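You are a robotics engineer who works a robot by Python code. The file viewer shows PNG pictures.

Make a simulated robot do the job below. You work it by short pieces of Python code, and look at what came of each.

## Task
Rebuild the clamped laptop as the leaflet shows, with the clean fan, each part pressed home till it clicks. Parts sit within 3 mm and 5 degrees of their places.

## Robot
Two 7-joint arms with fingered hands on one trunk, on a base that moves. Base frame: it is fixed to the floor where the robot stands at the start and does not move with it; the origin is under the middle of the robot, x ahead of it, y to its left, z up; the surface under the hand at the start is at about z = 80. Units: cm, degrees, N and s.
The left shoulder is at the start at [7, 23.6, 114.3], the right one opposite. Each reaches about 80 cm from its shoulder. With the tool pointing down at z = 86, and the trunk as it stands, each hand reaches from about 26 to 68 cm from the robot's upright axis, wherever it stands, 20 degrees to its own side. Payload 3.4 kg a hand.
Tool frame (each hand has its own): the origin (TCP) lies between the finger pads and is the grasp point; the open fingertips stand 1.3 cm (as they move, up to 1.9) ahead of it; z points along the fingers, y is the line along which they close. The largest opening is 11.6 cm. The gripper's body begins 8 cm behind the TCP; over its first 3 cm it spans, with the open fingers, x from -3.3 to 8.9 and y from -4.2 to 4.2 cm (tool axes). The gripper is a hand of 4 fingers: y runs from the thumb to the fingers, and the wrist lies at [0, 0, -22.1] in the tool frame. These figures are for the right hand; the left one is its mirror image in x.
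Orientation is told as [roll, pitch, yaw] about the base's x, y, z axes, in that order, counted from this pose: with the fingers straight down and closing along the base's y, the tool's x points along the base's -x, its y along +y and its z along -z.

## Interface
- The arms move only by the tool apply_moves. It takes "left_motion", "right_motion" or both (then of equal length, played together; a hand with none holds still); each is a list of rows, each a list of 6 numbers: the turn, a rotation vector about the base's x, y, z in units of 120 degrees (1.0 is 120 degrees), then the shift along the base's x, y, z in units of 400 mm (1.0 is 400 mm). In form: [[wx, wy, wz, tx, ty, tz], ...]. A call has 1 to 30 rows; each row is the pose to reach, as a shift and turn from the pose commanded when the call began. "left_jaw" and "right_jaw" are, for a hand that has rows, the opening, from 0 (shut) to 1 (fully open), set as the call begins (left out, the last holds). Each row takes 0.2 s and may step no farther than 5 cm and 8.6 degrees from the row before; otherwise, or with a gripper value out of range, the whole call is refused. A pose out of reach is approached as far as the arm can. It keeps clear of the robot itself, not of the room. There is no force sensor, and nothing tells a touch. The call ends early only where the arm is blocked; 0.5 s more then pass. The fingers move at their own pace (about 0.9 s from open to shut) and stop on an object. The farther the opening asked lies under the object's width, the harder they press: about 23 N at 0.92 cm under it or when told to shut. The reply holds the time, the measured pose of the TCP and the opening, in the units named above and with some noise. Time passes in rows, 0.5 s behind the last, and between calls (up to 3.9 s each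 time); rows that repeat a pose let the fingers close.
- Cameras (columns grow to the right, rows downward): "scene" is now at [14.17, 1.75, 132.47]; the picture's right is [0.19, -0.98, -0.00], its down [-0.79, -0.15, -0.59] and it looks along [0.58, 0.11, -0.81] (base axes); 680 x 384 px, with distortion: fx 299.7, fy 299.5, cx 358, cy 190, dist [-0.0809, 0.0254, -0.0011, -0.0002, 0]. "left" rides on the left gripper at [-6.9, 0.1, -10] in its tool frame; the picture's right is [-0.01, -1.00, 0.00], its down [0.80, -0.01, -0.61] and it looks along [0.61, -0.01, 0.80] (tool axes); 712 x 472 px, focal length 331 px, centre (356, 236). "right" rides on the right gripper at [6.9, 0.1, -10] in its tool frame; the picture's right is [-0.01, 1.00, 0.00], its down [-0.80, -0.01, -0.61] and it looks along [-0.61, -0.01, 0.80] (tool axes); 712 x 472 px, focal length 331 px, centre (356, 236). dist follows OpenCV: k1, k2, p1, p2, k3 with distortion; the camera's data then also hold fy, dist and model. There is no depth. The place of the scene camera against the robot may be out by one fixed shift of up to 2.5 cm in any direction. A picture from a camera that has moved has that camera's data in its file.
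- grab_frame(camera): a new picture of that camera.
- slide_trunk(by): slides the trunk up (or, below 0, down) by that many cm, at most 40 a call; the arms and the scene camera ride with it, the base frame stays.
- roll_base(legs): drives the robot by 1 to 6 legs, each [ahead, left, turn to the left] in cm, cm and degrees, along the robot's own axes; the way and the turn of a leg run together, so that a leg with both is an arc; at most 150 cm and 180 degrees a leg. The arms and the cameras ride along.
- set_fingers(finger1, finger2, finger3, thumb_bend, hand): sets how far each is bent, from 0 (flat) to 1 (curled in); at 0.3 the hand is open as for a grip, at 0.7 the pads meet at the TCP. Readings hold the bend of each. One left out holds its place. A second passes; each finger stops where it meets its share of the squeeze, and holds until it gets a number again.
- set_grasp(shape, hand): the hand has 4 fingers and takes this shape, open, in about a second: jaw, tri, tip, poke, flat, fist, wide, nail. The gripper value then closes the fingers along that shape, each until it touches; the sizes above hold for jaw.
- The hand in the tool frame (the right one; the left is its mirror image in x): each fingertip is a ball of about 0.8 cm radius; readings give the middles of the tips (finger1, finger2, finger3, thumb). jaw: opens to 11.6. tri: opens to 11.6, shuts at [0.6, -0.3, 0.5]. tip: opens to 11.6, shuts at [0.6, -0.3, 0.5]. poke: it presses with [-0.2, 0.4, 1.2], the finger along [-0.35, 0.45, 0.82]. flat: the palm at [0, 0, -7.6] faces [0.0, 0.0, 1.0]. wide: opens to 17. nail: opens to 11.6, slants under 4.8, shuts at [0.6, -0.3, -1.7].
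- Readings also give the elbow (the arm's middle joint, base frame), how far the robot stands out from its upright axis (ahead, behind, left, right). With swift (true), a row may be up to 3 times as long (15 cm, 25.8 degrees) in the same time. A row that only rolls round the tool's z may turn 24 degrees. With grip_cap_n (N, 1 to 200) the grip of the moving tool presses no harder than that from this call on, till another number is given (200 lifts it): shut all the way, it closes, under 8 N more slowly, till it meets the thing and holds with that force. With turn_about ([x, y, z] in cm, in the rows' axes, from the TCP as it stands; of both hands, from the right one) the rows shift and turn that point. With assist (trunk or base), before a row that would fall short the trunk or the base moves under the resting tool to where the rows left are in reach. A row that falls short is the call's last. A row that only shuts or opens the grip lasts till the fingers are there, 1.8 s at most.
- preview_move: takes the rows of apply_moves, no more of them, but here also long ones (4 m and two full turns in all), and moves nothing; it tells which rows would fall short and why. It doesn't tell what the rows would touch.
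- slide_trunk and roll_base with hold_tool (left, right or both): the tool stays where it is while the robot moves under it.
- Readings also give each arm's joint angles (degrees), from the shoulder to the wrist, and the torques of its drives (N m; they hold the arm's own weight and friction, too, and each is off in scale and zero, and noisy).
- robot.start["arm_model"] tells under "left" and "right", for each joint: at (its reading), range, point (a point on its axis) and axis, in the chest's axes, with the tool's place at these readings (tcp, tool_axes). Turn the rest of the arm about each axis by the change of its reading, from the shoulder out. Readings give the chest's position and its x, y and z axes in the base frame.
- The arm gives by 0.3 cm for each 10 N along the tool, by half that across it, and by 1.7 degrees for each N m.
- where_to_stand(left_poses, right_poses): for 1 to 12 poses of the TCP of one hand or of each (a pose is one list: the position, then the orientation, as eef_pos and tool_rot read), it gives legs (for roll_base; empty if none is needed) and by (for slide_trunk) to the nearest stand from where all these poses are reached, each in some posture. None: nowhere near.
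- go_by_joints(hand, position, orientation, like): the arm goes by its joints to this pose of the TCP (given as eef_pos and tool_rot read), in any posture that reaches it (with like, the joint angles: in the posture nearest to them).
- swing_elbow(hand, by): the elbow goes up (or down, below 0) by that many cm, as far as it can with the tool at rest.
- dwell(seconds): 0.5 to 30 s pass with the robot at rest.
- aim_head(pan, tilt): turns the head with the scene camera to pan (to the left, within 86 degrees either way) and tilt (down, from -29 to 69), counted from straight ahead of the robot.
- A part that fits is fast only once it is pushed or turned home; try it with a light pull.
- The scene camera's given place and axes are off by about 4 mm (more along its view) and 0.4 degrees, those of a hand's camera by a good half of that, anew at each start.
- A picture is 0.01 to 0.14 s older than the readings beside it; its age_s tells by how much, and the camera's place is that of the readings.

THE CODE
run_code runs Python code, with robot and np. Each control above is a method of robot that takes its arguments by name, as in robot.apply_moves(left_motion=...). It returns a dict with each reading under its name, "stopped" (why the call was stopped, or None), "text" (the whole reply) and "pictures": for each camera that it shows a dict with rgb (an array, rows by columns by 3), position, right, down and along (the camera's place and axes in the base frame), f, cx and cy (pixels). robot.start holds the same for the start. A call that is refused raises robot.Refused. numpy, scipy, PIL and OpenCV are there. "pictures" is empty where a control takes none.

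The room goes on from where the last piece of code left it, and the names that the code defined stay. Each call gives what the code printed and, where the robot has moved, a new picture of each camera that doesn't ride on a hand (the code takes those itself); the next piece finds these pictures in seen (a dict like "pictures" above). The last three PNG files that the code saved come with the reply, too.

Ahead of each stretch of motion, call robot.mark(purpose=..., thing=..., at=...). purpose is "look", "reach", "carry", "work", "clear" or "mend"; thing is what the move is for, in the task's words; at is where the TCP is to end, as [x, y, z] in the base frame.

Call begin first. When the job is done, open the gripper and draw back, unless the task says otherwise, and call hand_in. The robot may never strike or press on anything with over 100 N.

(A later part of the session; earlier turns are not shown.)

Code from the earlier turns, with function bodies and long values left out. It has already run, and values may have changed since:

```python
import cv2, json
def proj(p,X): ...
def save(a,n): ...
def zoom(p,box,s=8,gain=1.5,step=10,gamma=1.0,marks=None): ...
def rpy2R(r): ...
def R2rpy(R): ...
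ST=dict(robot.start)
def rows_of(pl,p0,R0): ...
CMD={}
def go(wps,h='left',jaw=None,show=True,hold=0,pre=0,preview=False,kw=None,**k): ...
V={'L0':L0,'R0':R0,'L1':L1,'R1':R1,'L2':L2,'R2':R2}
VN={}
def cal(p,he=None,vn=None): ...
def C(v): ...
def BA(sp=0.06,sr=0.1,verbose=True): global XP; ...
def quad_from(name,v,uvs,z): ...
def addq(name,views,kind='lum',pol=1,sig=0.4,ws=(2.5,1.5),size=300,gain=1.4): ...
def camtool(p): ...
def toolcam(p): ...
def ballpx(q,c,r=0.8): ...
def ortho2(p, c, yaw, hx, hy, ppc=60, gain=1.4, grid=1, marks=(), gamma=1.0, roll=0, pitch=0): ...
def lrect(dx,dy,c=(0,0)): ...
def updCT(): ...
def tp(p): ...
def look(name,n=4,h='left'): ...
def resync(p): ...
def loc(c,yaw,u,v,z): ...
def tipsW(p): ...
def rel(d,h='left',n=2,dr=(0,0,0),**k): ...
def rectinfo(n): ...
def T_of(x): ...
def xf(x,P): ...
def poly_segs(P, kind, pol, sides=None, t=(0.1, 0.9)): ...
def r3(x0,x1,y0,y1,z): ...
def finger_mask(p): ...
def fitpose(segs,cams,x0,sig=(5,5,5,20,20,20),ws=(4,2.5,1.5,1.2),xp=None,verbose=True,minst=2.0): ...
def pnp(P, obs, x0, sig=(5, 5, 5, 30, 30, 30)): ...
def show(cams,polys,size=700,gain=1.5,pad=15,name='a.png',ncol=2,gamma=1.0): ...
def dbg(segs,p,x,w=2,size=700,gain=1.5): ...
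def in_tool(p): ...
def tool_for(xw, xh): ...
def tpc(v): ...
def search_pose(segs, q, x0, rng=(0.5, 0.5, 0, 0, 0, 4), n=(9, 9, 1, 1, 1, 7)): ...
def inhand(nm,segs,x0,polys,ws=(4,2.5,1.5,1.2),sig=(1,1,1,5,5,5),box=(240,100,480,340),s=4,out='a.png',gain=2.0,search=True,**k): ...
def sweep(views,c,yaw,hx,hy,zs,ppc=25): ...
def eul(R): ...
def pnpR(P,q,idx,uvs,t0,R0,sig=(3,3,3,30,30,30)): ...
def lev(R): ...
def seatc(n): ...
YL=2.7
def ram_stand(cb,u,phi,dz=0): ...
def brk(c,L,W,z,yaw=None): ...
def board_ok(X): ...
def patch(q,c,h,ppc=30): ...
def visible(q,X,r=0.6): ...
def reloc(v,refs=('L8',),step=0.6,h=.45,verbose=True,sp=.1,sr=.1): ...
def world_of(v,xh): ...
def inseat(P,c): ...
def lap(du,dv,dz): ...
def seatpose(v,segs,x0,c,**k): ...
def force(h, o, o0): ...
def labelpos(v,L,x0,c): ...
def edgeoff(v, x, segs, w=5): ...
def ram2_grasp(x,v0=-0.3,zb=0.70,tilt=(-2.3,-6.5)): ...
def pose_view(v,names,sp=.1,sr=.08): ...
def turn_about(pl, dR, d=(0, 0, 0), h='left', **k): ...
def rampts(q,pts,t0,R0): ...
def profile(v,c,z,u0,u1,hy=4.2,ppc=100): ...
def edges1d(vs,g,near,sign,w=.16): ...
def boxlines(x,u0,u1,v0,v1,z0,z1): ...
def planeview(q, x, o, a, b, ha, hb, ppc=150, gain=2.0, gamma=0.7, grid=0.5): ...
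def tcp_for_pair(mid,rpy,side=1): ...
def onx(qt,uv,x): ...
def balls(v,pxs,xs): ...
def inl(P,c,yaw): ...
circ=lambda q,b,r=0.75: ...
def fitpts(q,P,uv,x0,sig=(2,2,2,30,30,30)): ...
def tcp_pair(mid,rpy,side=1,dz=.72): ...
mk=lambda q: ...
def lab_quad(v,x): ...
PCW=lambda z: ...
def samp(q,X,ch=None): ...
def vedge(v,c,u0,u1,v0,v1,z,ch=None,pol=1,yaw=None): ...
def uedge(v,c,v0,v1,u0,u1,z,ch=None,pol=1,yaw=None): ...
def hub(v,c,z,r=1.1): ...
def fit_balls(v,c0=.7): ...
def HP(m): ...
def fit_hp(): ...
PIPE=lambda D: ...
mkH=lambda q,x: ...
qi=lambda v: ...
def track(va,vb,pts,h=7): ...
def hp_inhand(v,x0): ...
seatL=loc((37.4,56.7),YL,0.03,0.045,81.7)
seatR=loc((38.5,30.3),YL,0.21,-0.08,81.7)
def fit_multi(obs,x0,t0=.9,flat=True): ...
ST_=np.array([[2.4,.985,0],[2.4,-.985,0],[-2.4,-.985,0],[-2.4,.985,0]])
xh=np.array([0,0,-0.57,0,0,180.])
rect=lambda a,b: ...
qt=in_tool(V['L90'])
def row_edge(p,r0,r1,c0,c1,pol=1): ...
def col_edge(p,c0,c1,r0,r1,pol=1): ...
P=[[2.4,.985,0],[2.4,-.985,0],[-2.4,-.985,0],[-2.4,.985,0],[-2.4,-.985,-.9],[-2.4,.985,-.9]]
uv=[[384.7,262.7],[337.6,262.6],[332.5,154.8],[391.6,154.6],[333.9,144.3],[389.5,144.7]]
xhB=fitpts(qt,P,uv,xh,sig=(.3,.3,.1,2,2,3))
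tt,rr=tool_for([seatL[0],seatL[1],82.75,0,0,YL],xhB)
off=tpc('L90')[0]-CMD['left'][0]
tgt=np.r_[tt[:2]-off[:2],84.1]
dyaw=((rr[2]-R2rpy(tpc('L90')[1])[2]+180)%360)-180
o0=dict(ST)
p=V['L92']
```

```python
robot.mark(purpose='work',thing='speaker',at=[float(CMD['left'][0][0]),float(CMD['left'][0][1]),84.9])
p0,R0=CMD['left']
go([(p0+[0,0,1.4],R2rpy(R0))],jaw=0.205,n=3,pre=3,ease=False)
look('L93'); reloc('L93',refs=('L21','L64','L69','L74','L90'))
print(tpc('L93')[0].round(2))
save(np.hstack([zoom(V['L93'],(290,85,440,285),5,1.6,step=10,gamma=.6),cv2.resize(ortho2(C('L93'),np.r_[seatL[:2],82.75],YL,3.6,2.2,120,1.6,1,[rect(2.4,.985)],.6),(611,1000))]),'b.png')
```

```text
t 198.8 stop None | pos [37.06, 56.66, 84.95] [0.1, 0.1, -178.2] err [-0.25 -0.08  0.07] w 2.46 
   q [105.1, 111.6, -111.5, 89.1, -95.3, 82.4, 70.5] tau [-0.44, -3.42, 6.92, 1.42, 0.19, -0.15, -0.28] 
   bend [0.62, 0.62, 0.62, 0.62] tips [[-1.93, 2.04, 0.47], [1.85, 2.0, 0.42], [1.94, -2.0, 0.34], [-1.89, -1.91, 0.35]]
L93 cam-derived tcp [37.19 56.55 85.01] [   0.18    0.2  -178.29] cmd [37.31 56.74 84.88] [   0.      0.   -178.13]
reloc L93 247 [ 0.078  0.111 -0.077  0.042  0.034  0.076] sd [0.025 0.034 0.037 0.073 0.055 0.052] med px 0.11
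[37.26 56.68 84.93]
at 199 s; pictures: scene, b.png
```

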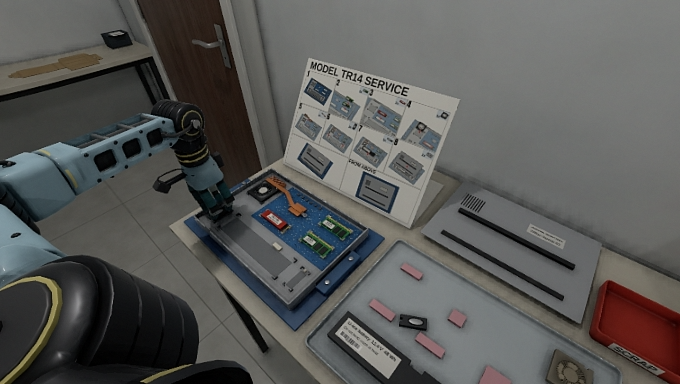

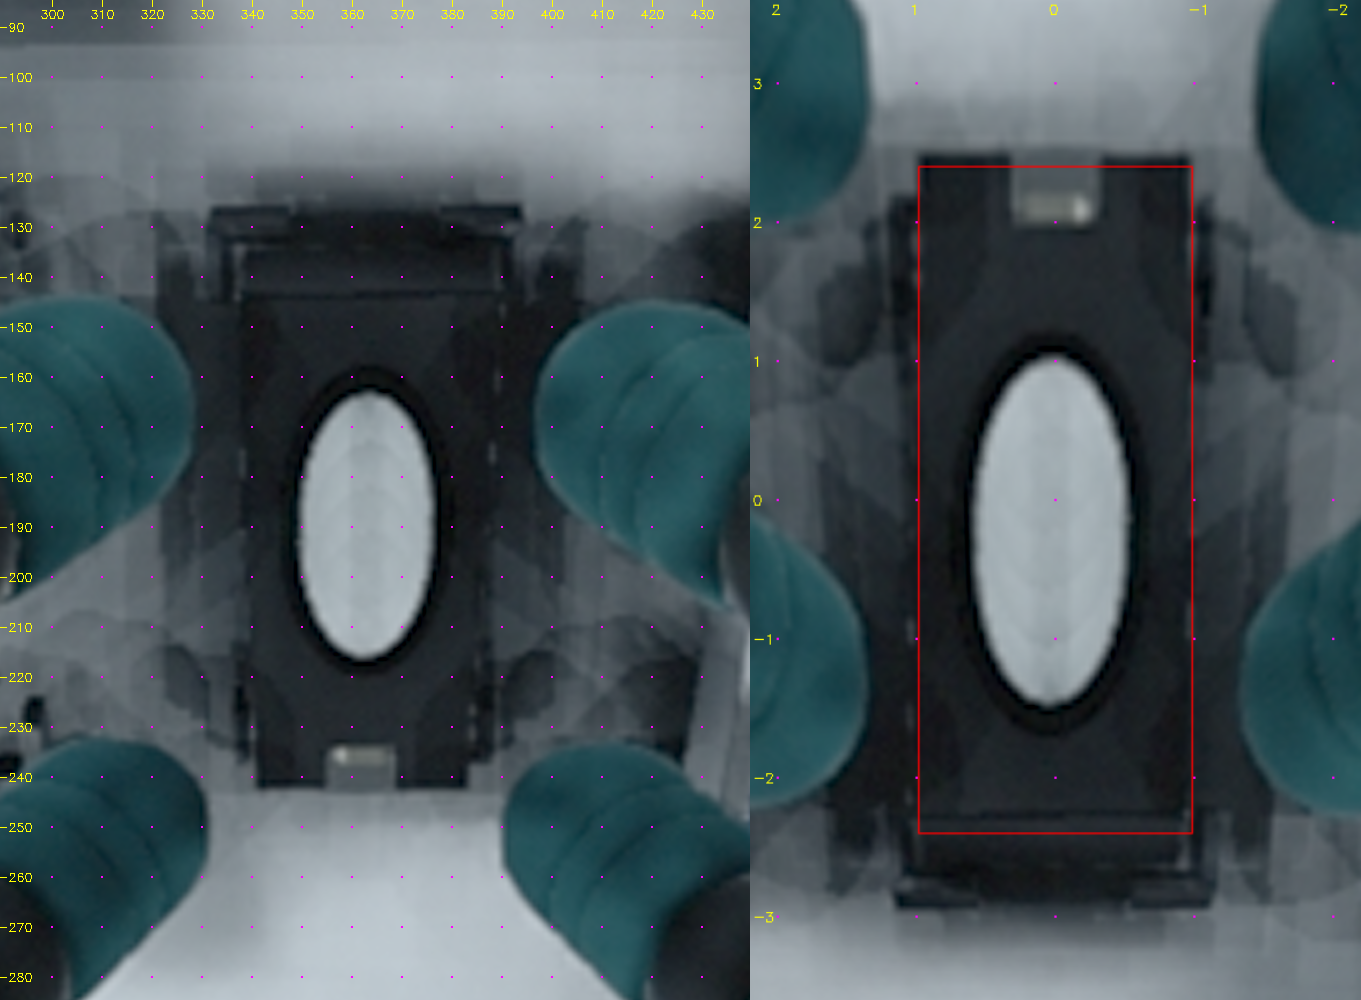

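```python
def spk_edges(v,seat,z=82.75):
    a=uedge(v,seat,.45,.85,2.1,2.8,z,pol=1); b=uedge(v,seat,-.85,-.45,2.1,2.8,z,pol=1)
    c=uedge(v,seat,-.1,.1,.7,1.4,z,pol=-1); d=uedge(v,seat,-.1,.1,-1.85,-1.1,z,pol=1)
    e=vedge(v,seat,-.4,0,.3,.9,z,pol=-1); f=vedge(v,seat,-.4,0,-.9,-.3,z,pol=1)
    return np.round([a,b,c,d,e,f],3)
print(spk_edges('L93',seatL))
p0,R0=CMD['left']; 
go([(p0+lap(0.1,0.03,-0.45),R2rpy(R0))],jaw=0,n=2,pre=2,ease=False,kw=dict(grip_cap_n=25))
o0=dict(ST)
rel([0,0,-1.1],n=4,hold=1)
look('L94'); reloc('L94',refs=('L21','L64','L69','L74','L90'))
print(tpc('L94')[0].round(2),force('left',ST,o0)); print(spk_edges('L94',seatL))
save(np.hstack([zoom(V['L94'],(290,85,440,285),5,1.6,step=10,gamma=.6),cv2.resize(ortho2(C('L94'),np.r_[seatL[:2],82.75],YL,3.6,2.2,120,1.6,1,[rect(2.4,.985)],.6),(611,1000))]),'b.png')
```

```text
[ 2.511  2.491  0.993 -1.444  0.568 -0.498]
t 201.2 stop None | pos [37.12, 56.73, 84.52] [0.2, 0.1, -178.2] err [-0.29 -0.05  0.09] w 0.0 
   q [104.9, 111.0, -112.4, 88.5, -95.0, 81.4, 70.5] tau [-0.12, -3.23, 6.36, 1.75, 0.18, -0.18, -0.22] 
   bend [0.71, 0.72, 0.72, 0.7] tips [[-1.93, 0.53, 0.42], [1.86, 0.53, 0.44], [1.89, -0.5, 0.45], [-1.78, -0.32, 0.43]]
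t 202.3 stop None | pos [37.14, 56.59, 84.26] [0.1, 0.1, -178.2] err [-0.27 -0.19  0.93] w 0.0 
   q [104.9, 110.6, -112.8, 87.9, -94.7, 81.0, 70.3] tau [-3.27, -2.45, 0.89, 2.13, 0.58, -0.37, -0.28] 
   bend [0.71, 0.72, 0.71, 0.7] tips [[-1.93, 0.53, 0.42], [1.94, 0.46, 0.46], [1.89, -0.5, 0.45], [-1.81, -0.38, 0.45]]
L94 cam-derived tcp [37.25 56.52 84.12] [   0.01    0.13 -178.37] cmd [37.41 56.78 83.33] [   0.      0.   -178.13]
reloc L94 319 [ 0.122  0.126  0.033 -0.006 -0.077  0.184] sd [0.02  0.028 0.031 0.062 0.044 0.045] med px 0.12
[37.38 56.67 84.16] [-1.7  1.5 17.4]
[ 2.165  2.123  0.841 -1.176  0.559 -0.464]
at 202 s; pictures: scene, b.png
```

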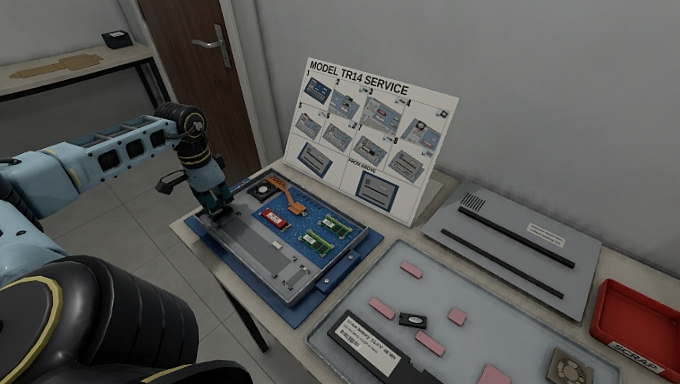

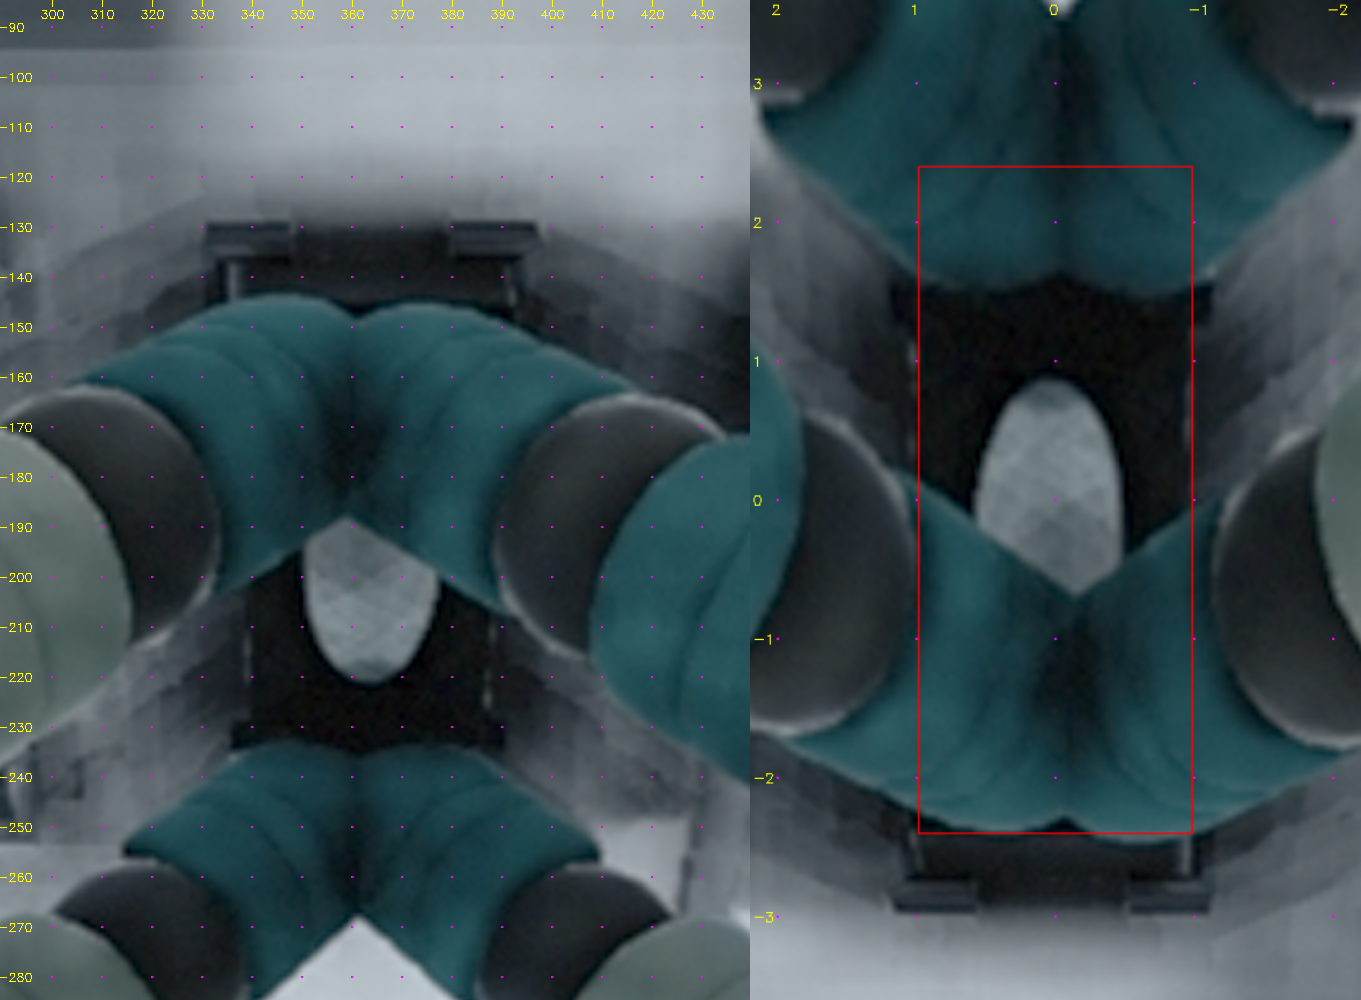

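```python
p0,R0=CMD['left']
robot.mark(purpose='clear',thing='speaker',at=[float(p0[0]),float(p0[1]),86.5])
rel([0,0,1.5],n=2,show=False)
rel([0.3,-0.3,1.7],n=2,jaw=0.27,hold=0)
look('L95'); reloc('L95',refs=('L21','L64','L69','L74','L90'))
print(tpc('L95')[0].round(2)); print(spk_edges('L93',seatL)); print(spk_edges('L95',seatL)); print(spk_edges('L95',seatL,82.6))
save(np.hstack([zoom(V['L95'],(290,65,440,265),5,1.6,step=10,gamma=.6),cv2.resize(ortho2(C('L95'),np.r_[seatL[:2],82.6],YL,3.6,2.2,120,1.6,1,[rect(2.4,.985)],.6),(611,1000))]),'b.png')
```

```text
t 204.2 stop None | pos [37.51, 56.24, 86.58] [0.2, 0.1, -178.2] err [-0.2  -0.24  0.05] w 3.11 
   q [104.3, 111.4, -107.6, 90.2, -95.0, 85.7, 71.4] tau [-0.04, -3.24, 6.76, 2.15, 0.15, -0.11, -0.23] 
   bend [0.6, 0.6, 0.6, 0.59] tips [[-1.86, 2.38, 0.44], [1.86, 2.27, 0.43], [1.89, -2.29, 0.4], [-1.8, -2.33, 0.4]]
L95 cam-derived tcp [37.51 56.36 86.63] [   0.13    0.06 -178.26] cmd [37.71 56.48 86.53] [   0.      0.   -178.13]
reloc L95 205 [ 0.194  0.015 -0.001  0.041 -0.006  0.018] sd [0.027 0.033 0.039 0.071 0.063 0.05 ] med px 0.12
[37.7  56.38 86.63]
[ 2.511  2.491  0.993 -1.444  0.568 -0.498]
[ 2.417  2.404  0.886 -1.524  0.598 -0.453]
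[ 2.516  2.503  0.968 -1.467  0.61  -0.453]
at 204 s; pictures: scene, b.png
```

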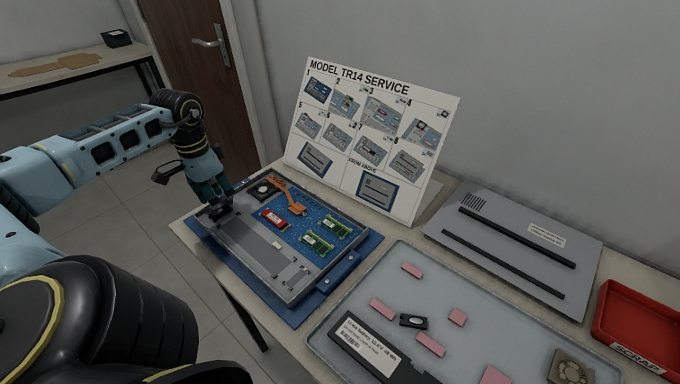

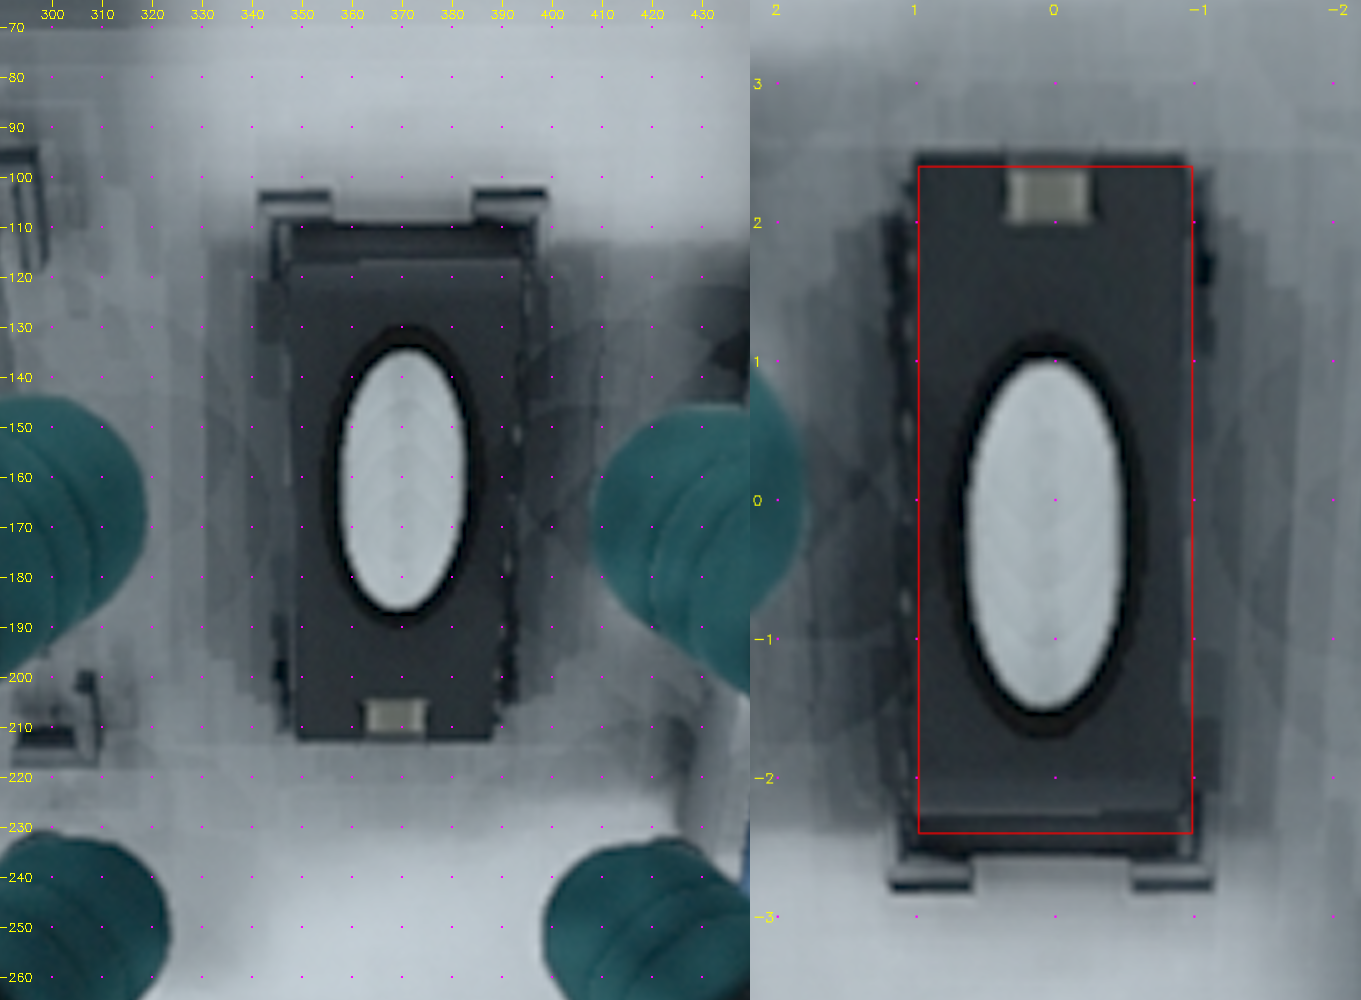

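```python
keys=[k for k in V if k.startswith('L')]
good=[]
for k in keys:
    q=C(k); uv=proj(q,np.array([46.9,8.8,81.1])); d=np.linalg.norm(q['position']-[46.9,8.8,81.1])
    if (np.array([46.9,8.8,81.1])-q['position'])@q['along']>0 and 20<uv[0]<690 and 10<uv[1]<400: good.append((k,round(d,1),uv.round().tolist(),k in VN))
print(good)
```

```text
[('L0', np.float64(46.8), [503.0, 88.0], True), ('L1', np.float64(47.8), [432.0, 165.0], True), ('L2', np.float64(38.1), [257.0, 351.0], True), ('L8', np.float64(35.2), [317.0, 354.0], True), ('L9', np.float64(15.7), [285.0, 189.0], True), ('L10', np.float64(12.8), [261.0, 256.0], False), ('L11', np.float64(12.5), [261.0, 255.0], False), ('L12', np.float64(14.4), [276.0, 224.0], False), ('L13', np.float64(14.4), [276.0, 224.0], False), ('L14', np.float64(15.3), [286.0, 213.0], False), ('L15', np.float64(15.3), [286.0, 213.0], False), ('L16', np.float64(15.3), [286.0, 213.0], False), ('L17', np.float64(14.0), [276.0, 234.0], False), ('L18', np.float64(15.5), [285.0, 212.0], False), ('L19', np.float64(15.1), [284.0, 218.0], False), ('L20', np.float64(17.2), [294.0, 184.0], False), ('L30', np.float64(36.5), [143.0, 398.0], True), ('L44', np.float64(31.0), [182.0, 280.0], False), ('L45', np.float64(29.6), [170.0, 300.0], False), ('L46', np.float64(29.4), [166.0, 299.0], False), ('L47', np.float64(29.6), [175.0, 282.0], False), ('L48', np.float64(28.7), [146.0, 293.0], False), ('L49', np.float64(28.8), [147.0, 292.0], False), ('L50', np.float64(28.5), [153.0, 331.0], False), ('L51', np.float64(27.5), [155.0, 328.0], False), ('L52', np.float64(25.8), [49.0, 331.0], False), ('L53', np.float64(27.9), [126.0, 267.0], False), ('L54', np.float64(27.8), [126.0, 267.0], False), ('L55', np.float64(29.4), [229.0, 324.0], False), ('L56', np.float64(26.2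), [199.0, 397.0], False), ('L57', np.float64(26.2), [200.0, 397.0], False), ('L58', np.float64(27.5), [214.0, 354.0], False), ('L75', np.float64(17.9), [207.0, 192.0], False), ('L76', np.float64(15.6), [184.0, 234.0], False), ('L77', np.float64(15.5), [185.0, 237.0], False), ('L78', np.float64(16.0), [192.0, 229.0], False)]
at 204 s; pictures: none, as the robot has not moved
```

```python
ims=[]
for v in ('L75','L76','L20'):
    ims.append(ortho2(C(v),np.r_[46.9,8.8,81.1],120,5.5,4.5,55,1.4,1,[rect(2.4,.985)],.8))
save(np.hstack(ims),'a.png')
ims=[]
for v in ('L75','L76','L20'):
    ims.append(ortho2(C(v),np.r_[46.9,8.8,80.85],120,5.5,4.5,55,1.4,1,[],.8))
save(np.hstack(ims),'b.png')
print([ (v,tpc(v)[0].round(1),R2rpy(tpc(v)[1]).round(0)) for v in ('L75','L76','L20','L86','L87','L88','L89')])
```

```text
[('L75', array([54.5,  8.8, 85.5]), array([-0., -0., 81.])), ('L76', array([54.4,  9.1, 82.3]), array([-0., -0., 81.])), ('L20', array([49. ,  5.4, 85.7]), array([3., 8., 4.])), ('L86', array([56.7, -4.9, 84.3]), array([-0.,  0., 89.])), ('L87', array([56.9, -4.6, 81.9]), array([ 0., -0., 89.])), ('L88', array([56.8, -4.7, 81.7]), array([-0., -0., 89.])), ('L89', array([56.6, -4.3, 84.2]), array([ 0., -0., 89.]))]
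at 204 s; pictures: a.png, b.png
```

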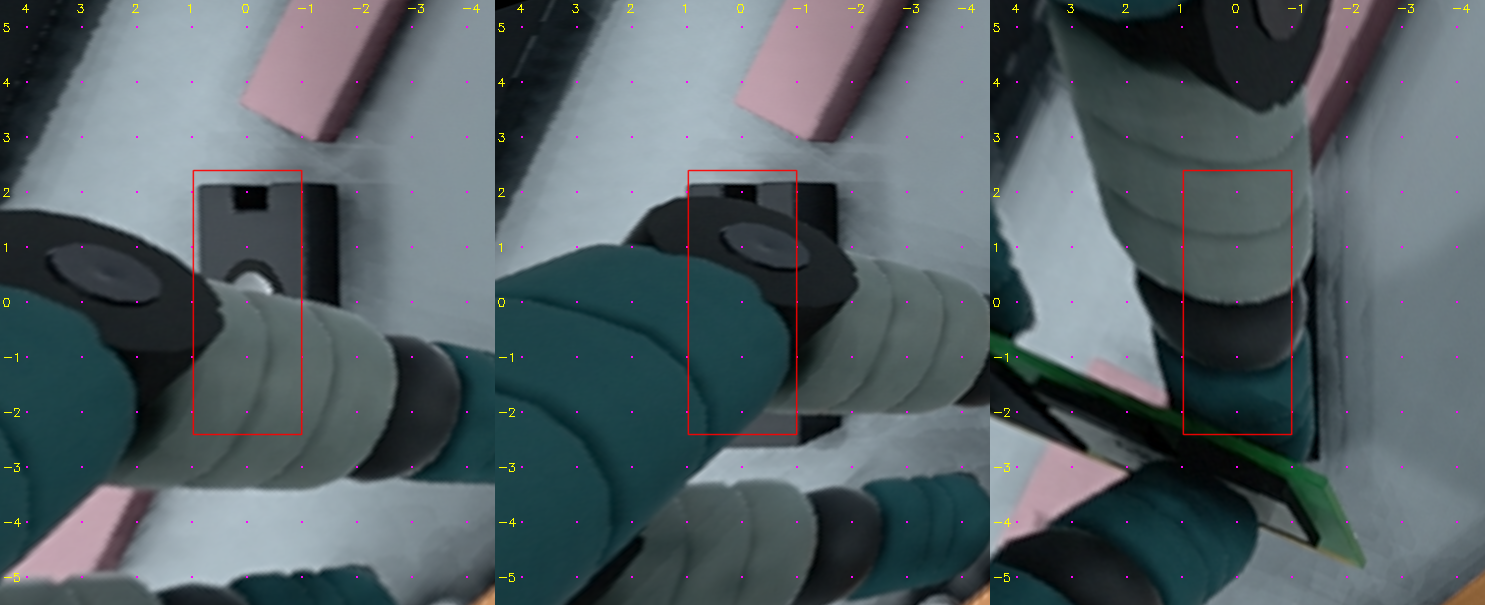

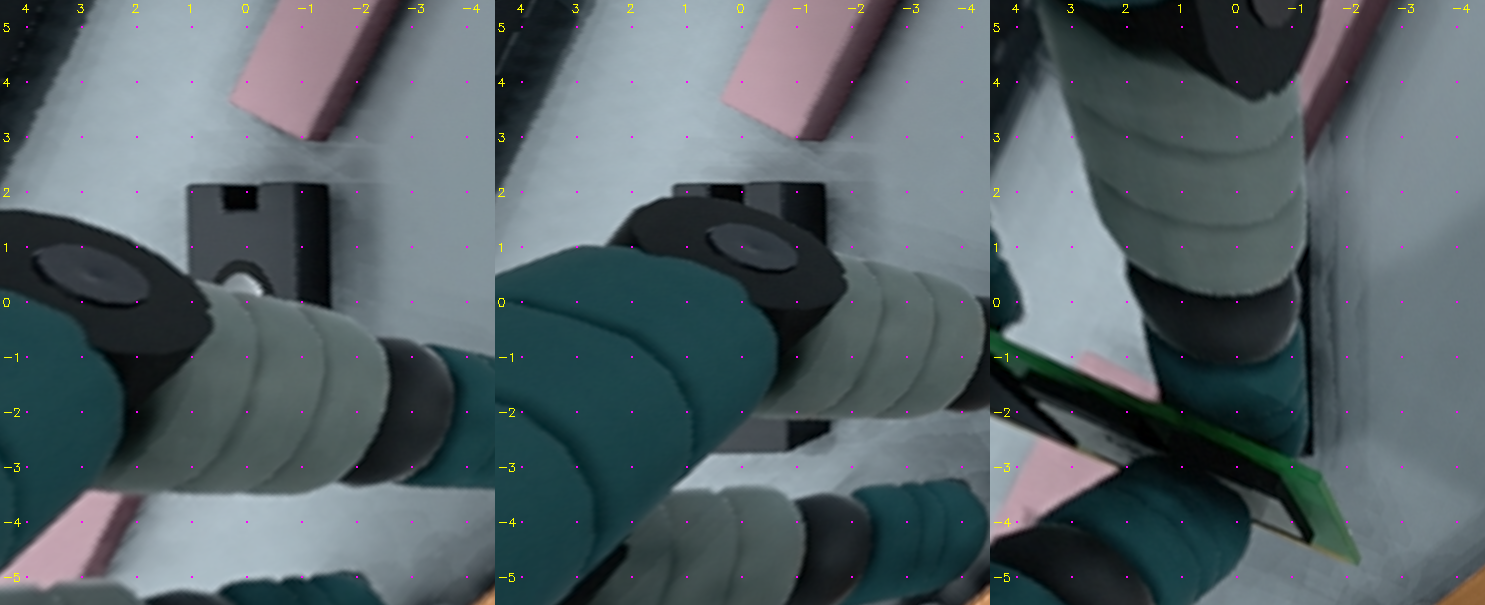

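```python
cA=loc((46.9,8.8),120,-0.25,-0.07,81.0)
rA=(0,15,120)
pA=tcp_pair(cA,rA); print(cA,pA)
pS=tcp_pair(np.r_[seatR[:2],82.65],(0,15,2.7)); print(pS)
p0,R0=CMD['left']
def prev(poses):
    p0,R0=CMD['left']; pl=[(np.array(p,float),rpy2R(r)) for p,r in poses]
    print(robot.preview_move(left_motion=rows_of(pl,p0,R0))['text'])
prev([((40,50,92),(0,3,172)),((45,25,92),(0,10,140)),(pA+[0,0,4],rA),(pA,rA),(pA+[0,0,6],rA),((42,20,89),(0,15,60)),(pS+[0,0,3],(0,15,2.7)),(pS,(0,15,2.7)),(np.r_[seatR[:2],85],(0,0,2.7)),(np.r_[seatR[:2],83.3],(0,0,2.7))])
print(ST['chest_pos'] if 'chest_pos' in ST else [k for k in ST])
```

```text
[47.08562178  8.61849365 81.        ] [47.91007646  7.19049626 82.18722278]
[37.06645653 30.1523069  83.83722278]
every row is in reach
left fingertips at the last pose, as now bent (base frame): [[40.3, 32.5, 82.9], [36.5, 32.3, 82.9], [36.7, 27.7, 83.0], [40.4, 27.9, 83.0]]
['stopped', 'text', 't', 'left_eef_pos', 'left_tool_rot', 'left_width', 'left_shape', 'left_bend', 'left_fingertips', 'left_joint angles', 'left_joint torques', 'left_elbow', 'right_eef_pos', 'right_tool_rot', 'right_width', 'right_shape', 'right_bend', 'right_fingertips', 'right_joint angles', 'right_joint torques', 'right_elbow', "left joints allow a turn about the tool's z of", 'trunk travel left (down, up)', 'robot x, y, heading', 'stands out', 'chest position', 'chest axes', 'head pan, tilt', 'pictures']
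at 204 s; pictures: scene
```

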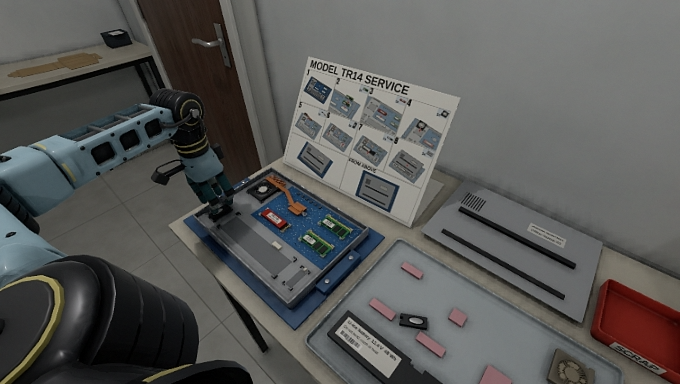

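```python
robot.mark(purpose='reach',thing='speaker',at=[float(x) for x in pA])
go([((39.5,52,90.5),(0,2,175),182),((44.5,27,92),(0,10,142)),(pA+[0,0,4.0],rA)],jaw=0.25)
look('L96')
save(zoom(V['L96'],(0,0,712,472),2,1.3,step=50,gamma=.8),'a.png')
save(np.hstack([ortho2(C('L96'),np.r_[cA[:2],z],120,5.5,4,80,1.4,1,[rect(2.4,.985)],.8) for z in (81.11,80.85)]),'b.png')
```

```text
t 208.1 stop None | pos [47.82, 7.15, 86.03] [-0.2, 15.0, 119.9] err [-0.09 -0.04 -0.16] w 2.94 
   q [96.8, 60.3, -111.3, 131.9, -101.6, 61.7, 103.1] tau [6.53, 0.38, 5.39, 2.0, 0.07, -0.41, -0.25] 
   bend [0.6, 0.6, 0.6, 0.6] tips [[-1.86, 2.38, 0.44], [1.86, 2.27, 0.43], [1.94, -2.16, 0.39], [-1.82, -2.2, 0.34]]
L96 cam-derived tcp [47.9   7.06 86.23] [ -0.19  15.06 119.94] cmd [47.91  7.19 86.19] [  0.  15. 120.]
at 208 s; pictures: scene, a.png, b.png
```

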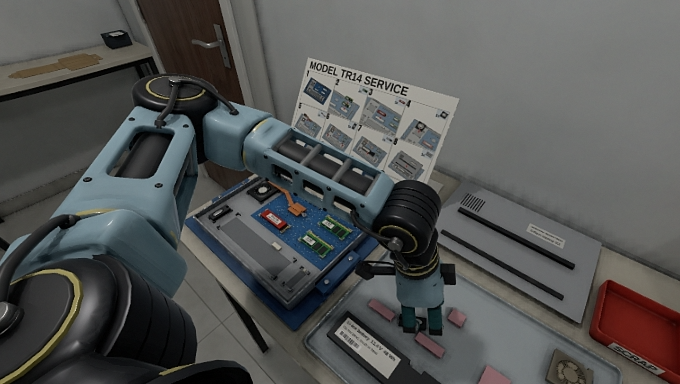

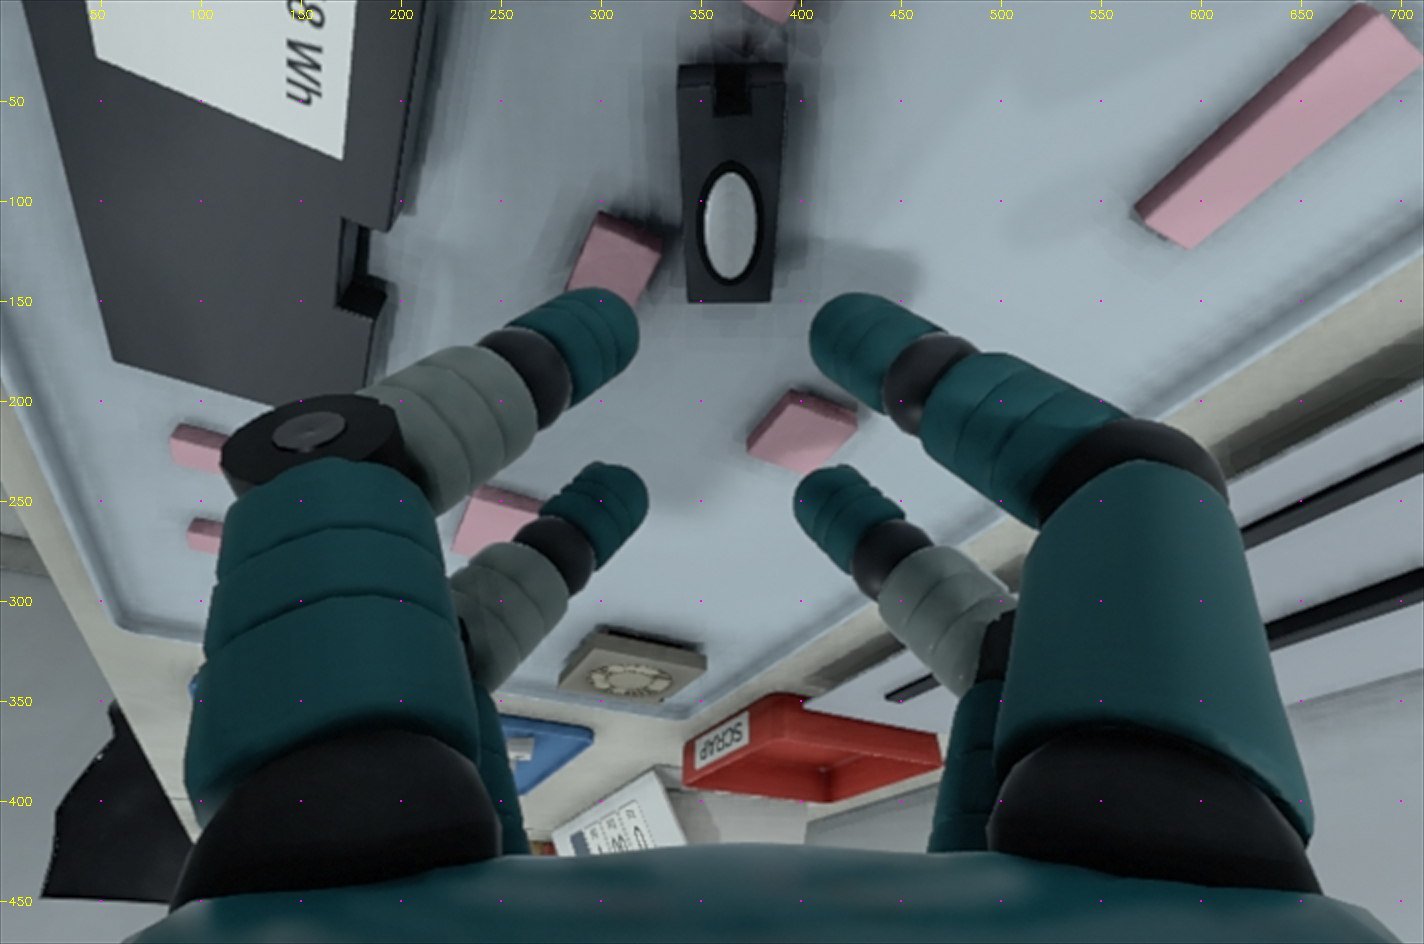

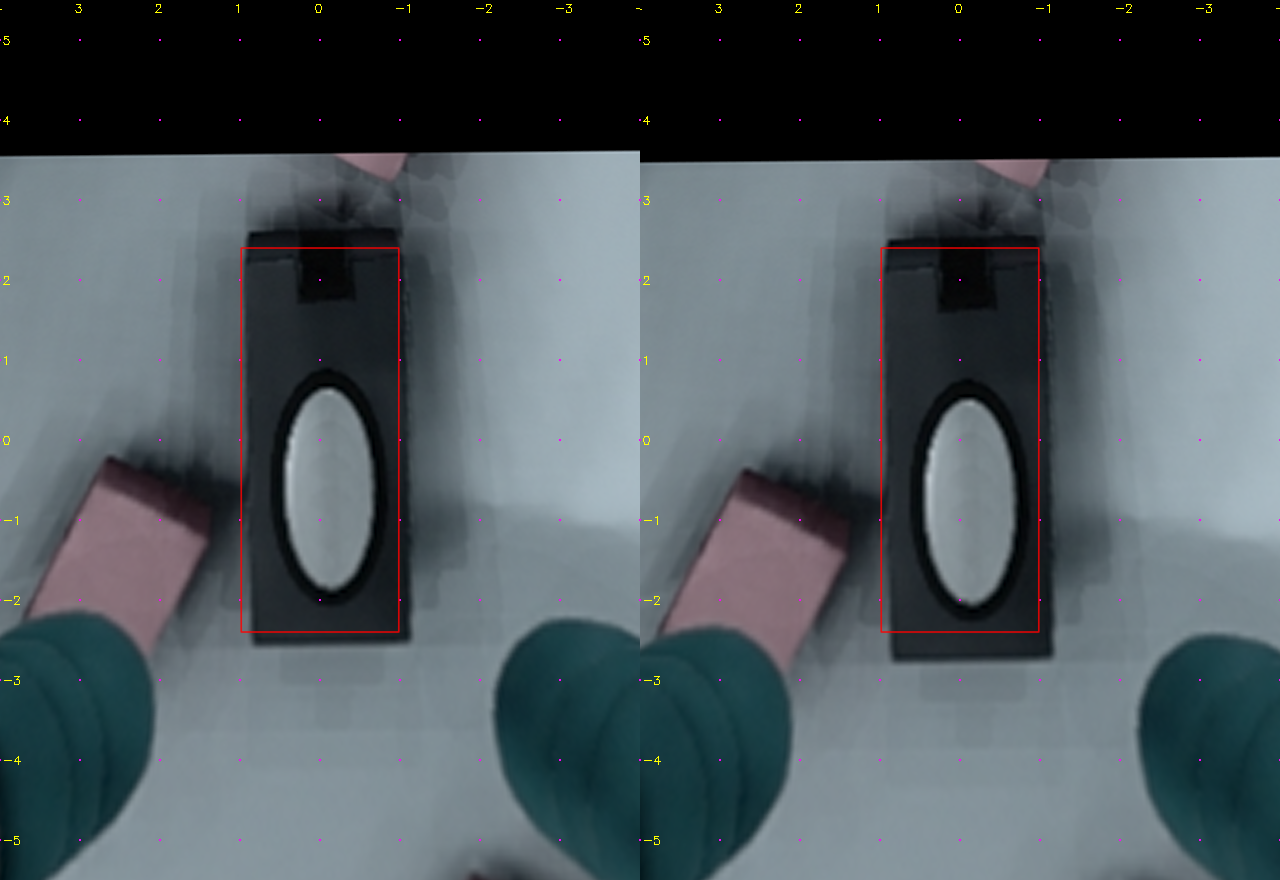

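```python
cA2=loc(cA,120,-0.125,-0.10,81.11); yA=121.1
rA=(0,15,yA)
off=tpc('L96')[0]-CMD['left'][0]; print(off.round(2))
pA=tcp_pair(loc(cA2,yA,0.3,0,81.02),rA,dz=.67)
go([(pA-off+[0,0,0.6],rA)],n=4)
look('L97')
t,R=tpc('L97'); mid=t+lev(R)@np.array([1.9,0,-.67]); print(inl(mid,cA2,yA).round(2))
save(np.hstack([zoom(V['L97'],(260,60,460,280),4,1.4,step=10,gamma=.7),ortho2(C('L97'),cA2,yA,5.5,4,80,1.4,1,[rect(2.4,.985)],.8)]),'b.png')
```

```text
[-0.01 -0.13  0.04]
t 209.4 stop None | pos [47.86, 7.36, 82.74] [0.0, 14.8, 120.8] err [-0.09 -0.16  0.02] w 2.94 
   q [95.2, 58.5, -116.6, 129.8, -106.6, 56.9, 105.1] tau [6.61, -0.28, 5.38, 2.65, 0.09, -0.42, -0.19] 
   bend [0.6, 0.6, 0.6, 0.6] tips [[-1.86, 2.38, 0.44], [1.86, 2.27, 0.43], [1.94, -2.16, 0.39], [-1.82, -2.2, 0.34]]
L97 cam-derived tcp [47.91  7.37 82.77] [ -0.07  14.83 120.78] cmd [47.95  7.52 82.72] [  0.   15.  121.1]
[[ 0.29  0.02 81.63]]
at 209 s; pictures: scene, b.png
```

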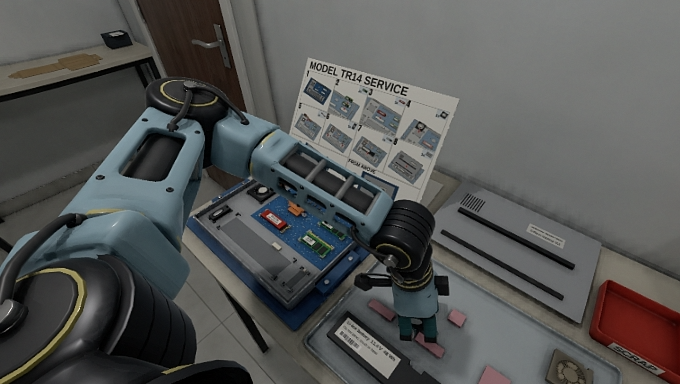

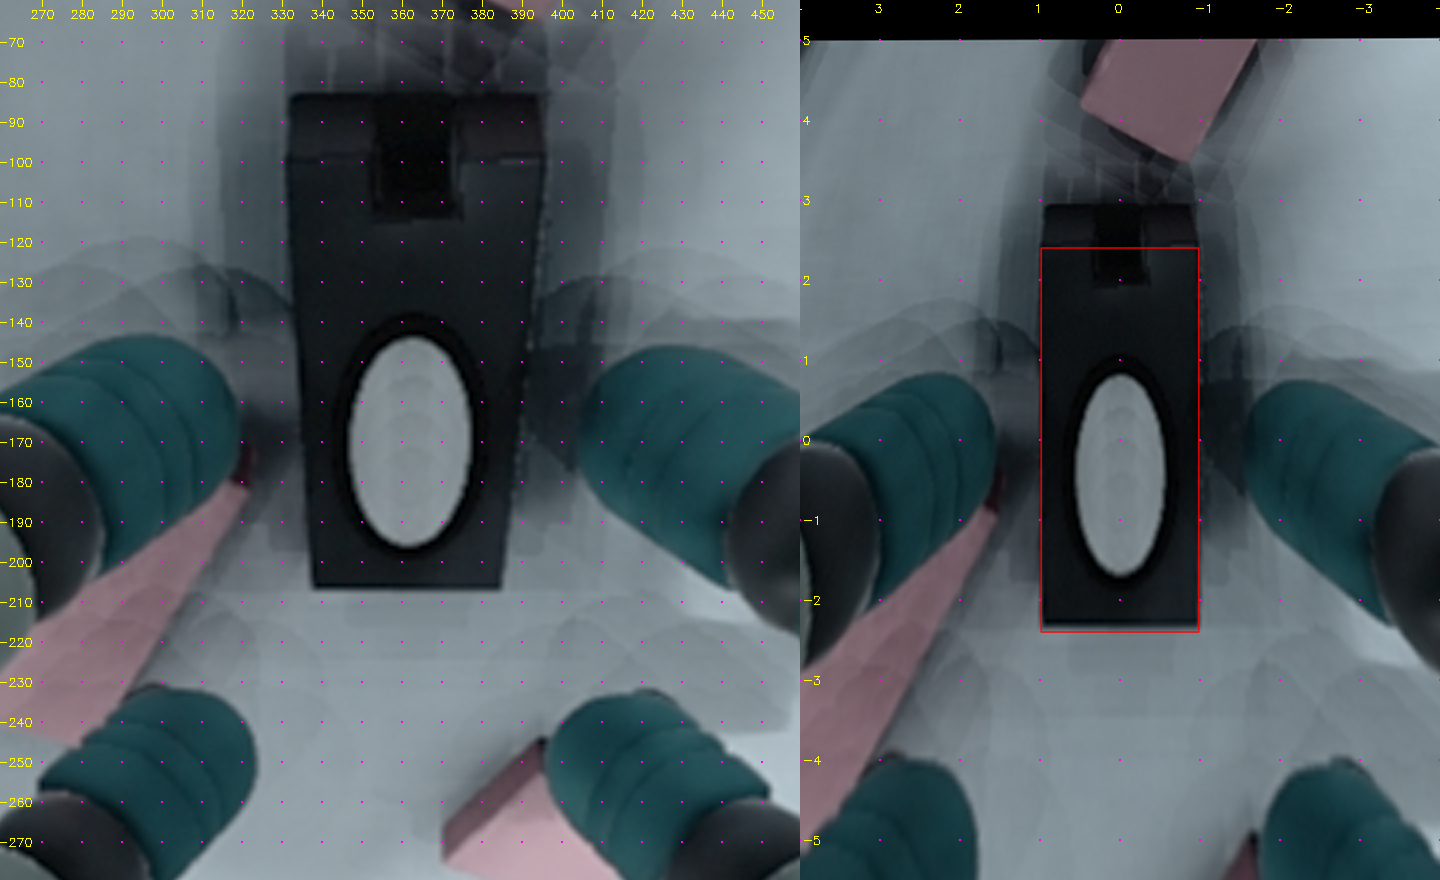

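```python
o0=dict(ST)
rel(loc([0,0],yA,0.05,-0.02,-0.66),n=3)
look('L98'); print(force('left',ST,o0))
t,R=tpc('L98'); mid=t+lev(R)@np.array([1.9,0,-.67]); print(inl(mid,cA2,yA).round(2))
save(np.hstack([zoom(V['L98'],(260,60,460,280),4,1.4,step=10,gamma=.7),ortho2(C('L98'),cA2,yA,5.5,4,80,1.4,1,[rect(2.4,.985)],.8)]),'b.png')
```

```text
t 210.2 stop None | pos [47.84, 7.43, 82.31] [0.0, 14.9, 120.7] err [-0.1  -0.14  0.25] w 2.96 
   q [94.5, 58.4, -116.9, 129.3, -107.5, 56.3, 105.1] tau [5.11, 0.53, 3.6, 1.87, 0.13, 0.15, -0.38] 
   bend [0.6, 0.6, 0.6, 0.6] tips [[-1.87, 2.31, 0.43], [1.86, 2.27, 0.43], [1.94, -2.16, 0.39], [-1.82, -2.2, 0.34]]
L98 cam-derived tcp [47.83  7.4  82.31] [ -0.02  14.9  120.74] cmd [47.94  7.57 82.06] [  0.   15.  121.1]
[ 0.1 -1.9  4.7]
[[ 0.37  0.08 81.17]]
at 210 s; pictures: scene, b.png
```

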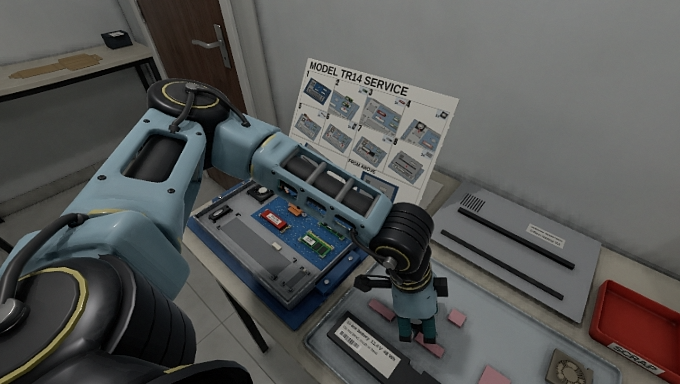

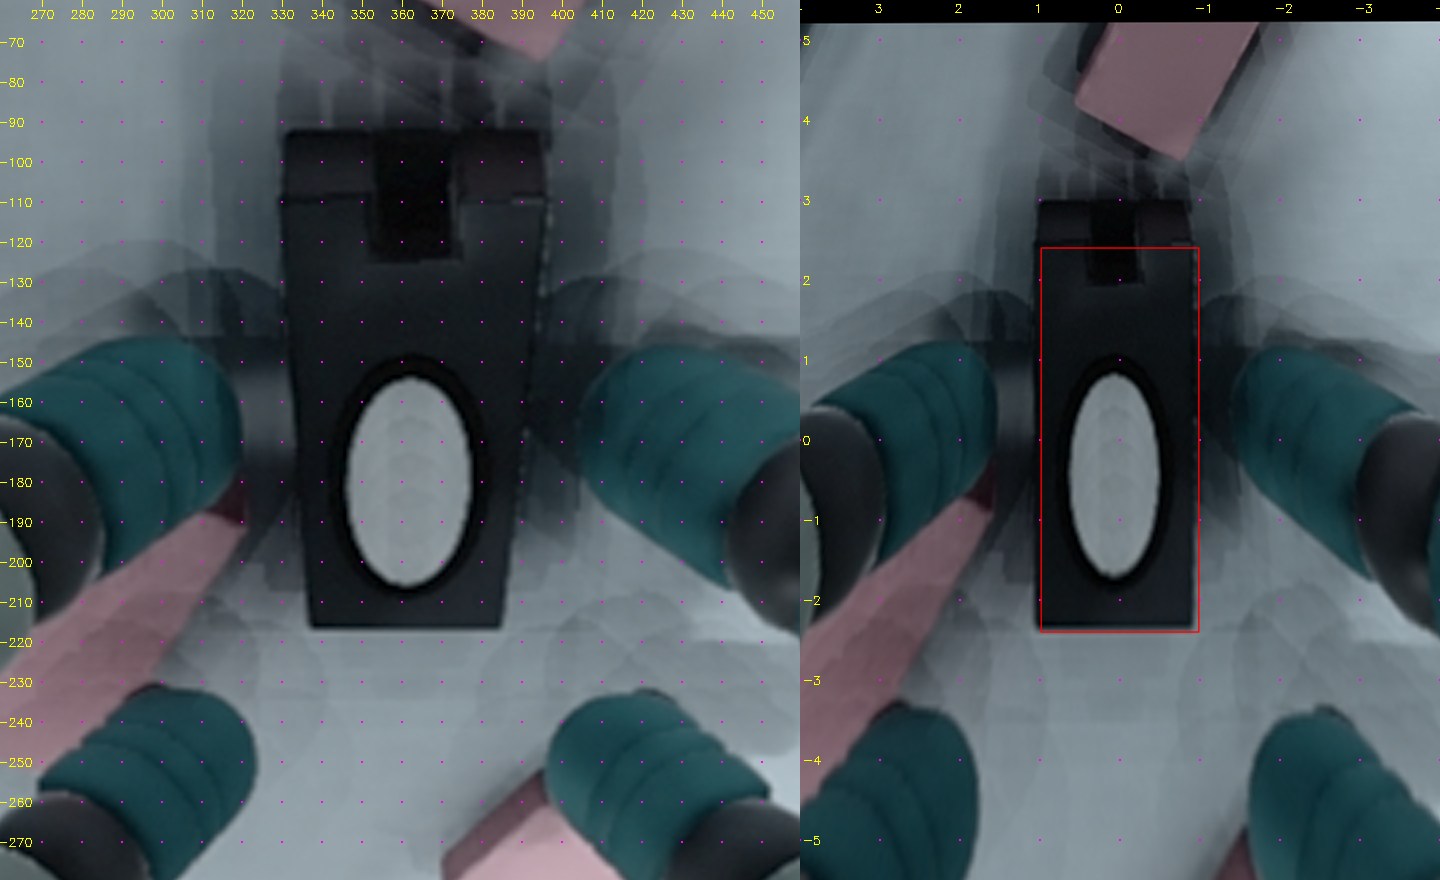

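```python
p=V['L98']
print('rows',row_edge(p,87,97,335,348,-1),row_edge(p,87,97,378,390,-1),row_edge(p,211,222,340,350,1),row_edge(p,211,222,370,381,1))
print('cols',[ (r+3,round(col_edge(p,324,342,r,r+6,-1),2),round(col_edge(p,380,402,r,r+6,1),2)) for r in (95,112,120,198,207)])
print('oval',row_edge(p,148,160,360,363,1),row_edge(p,200,211,359,362,-1),col_edge(p,341,352,176,182,1),col_edge(p,372,383,176,182,-1))
save(np.hstack([zoom(V['L98'],(300,80,420,230),6,2.2,step=10,gamma=.6),zoom(V['L97'],(300,80,420,230),6,2.2,step=10,gamma=.6)]),'b.png')
```

```text
rows 91.68030104712044 91.24785100286535 217.04465435809362 217.09184342882133
cols [(98, np.float64(329.66), np.float64(395.93)), (115, np.float64(329.26), np.float64(396.14)), (123, np.float64(329.49), np.float64(395.21)), (201, np.float64(335.19), np.float64(387.06)), (210, np.float64(336.05), np.float64(385.98))]
oval 154.51523752614284 205.50403985995152 346.713666987488 376.8611893583725
at 210 s; pictures: b.png
```

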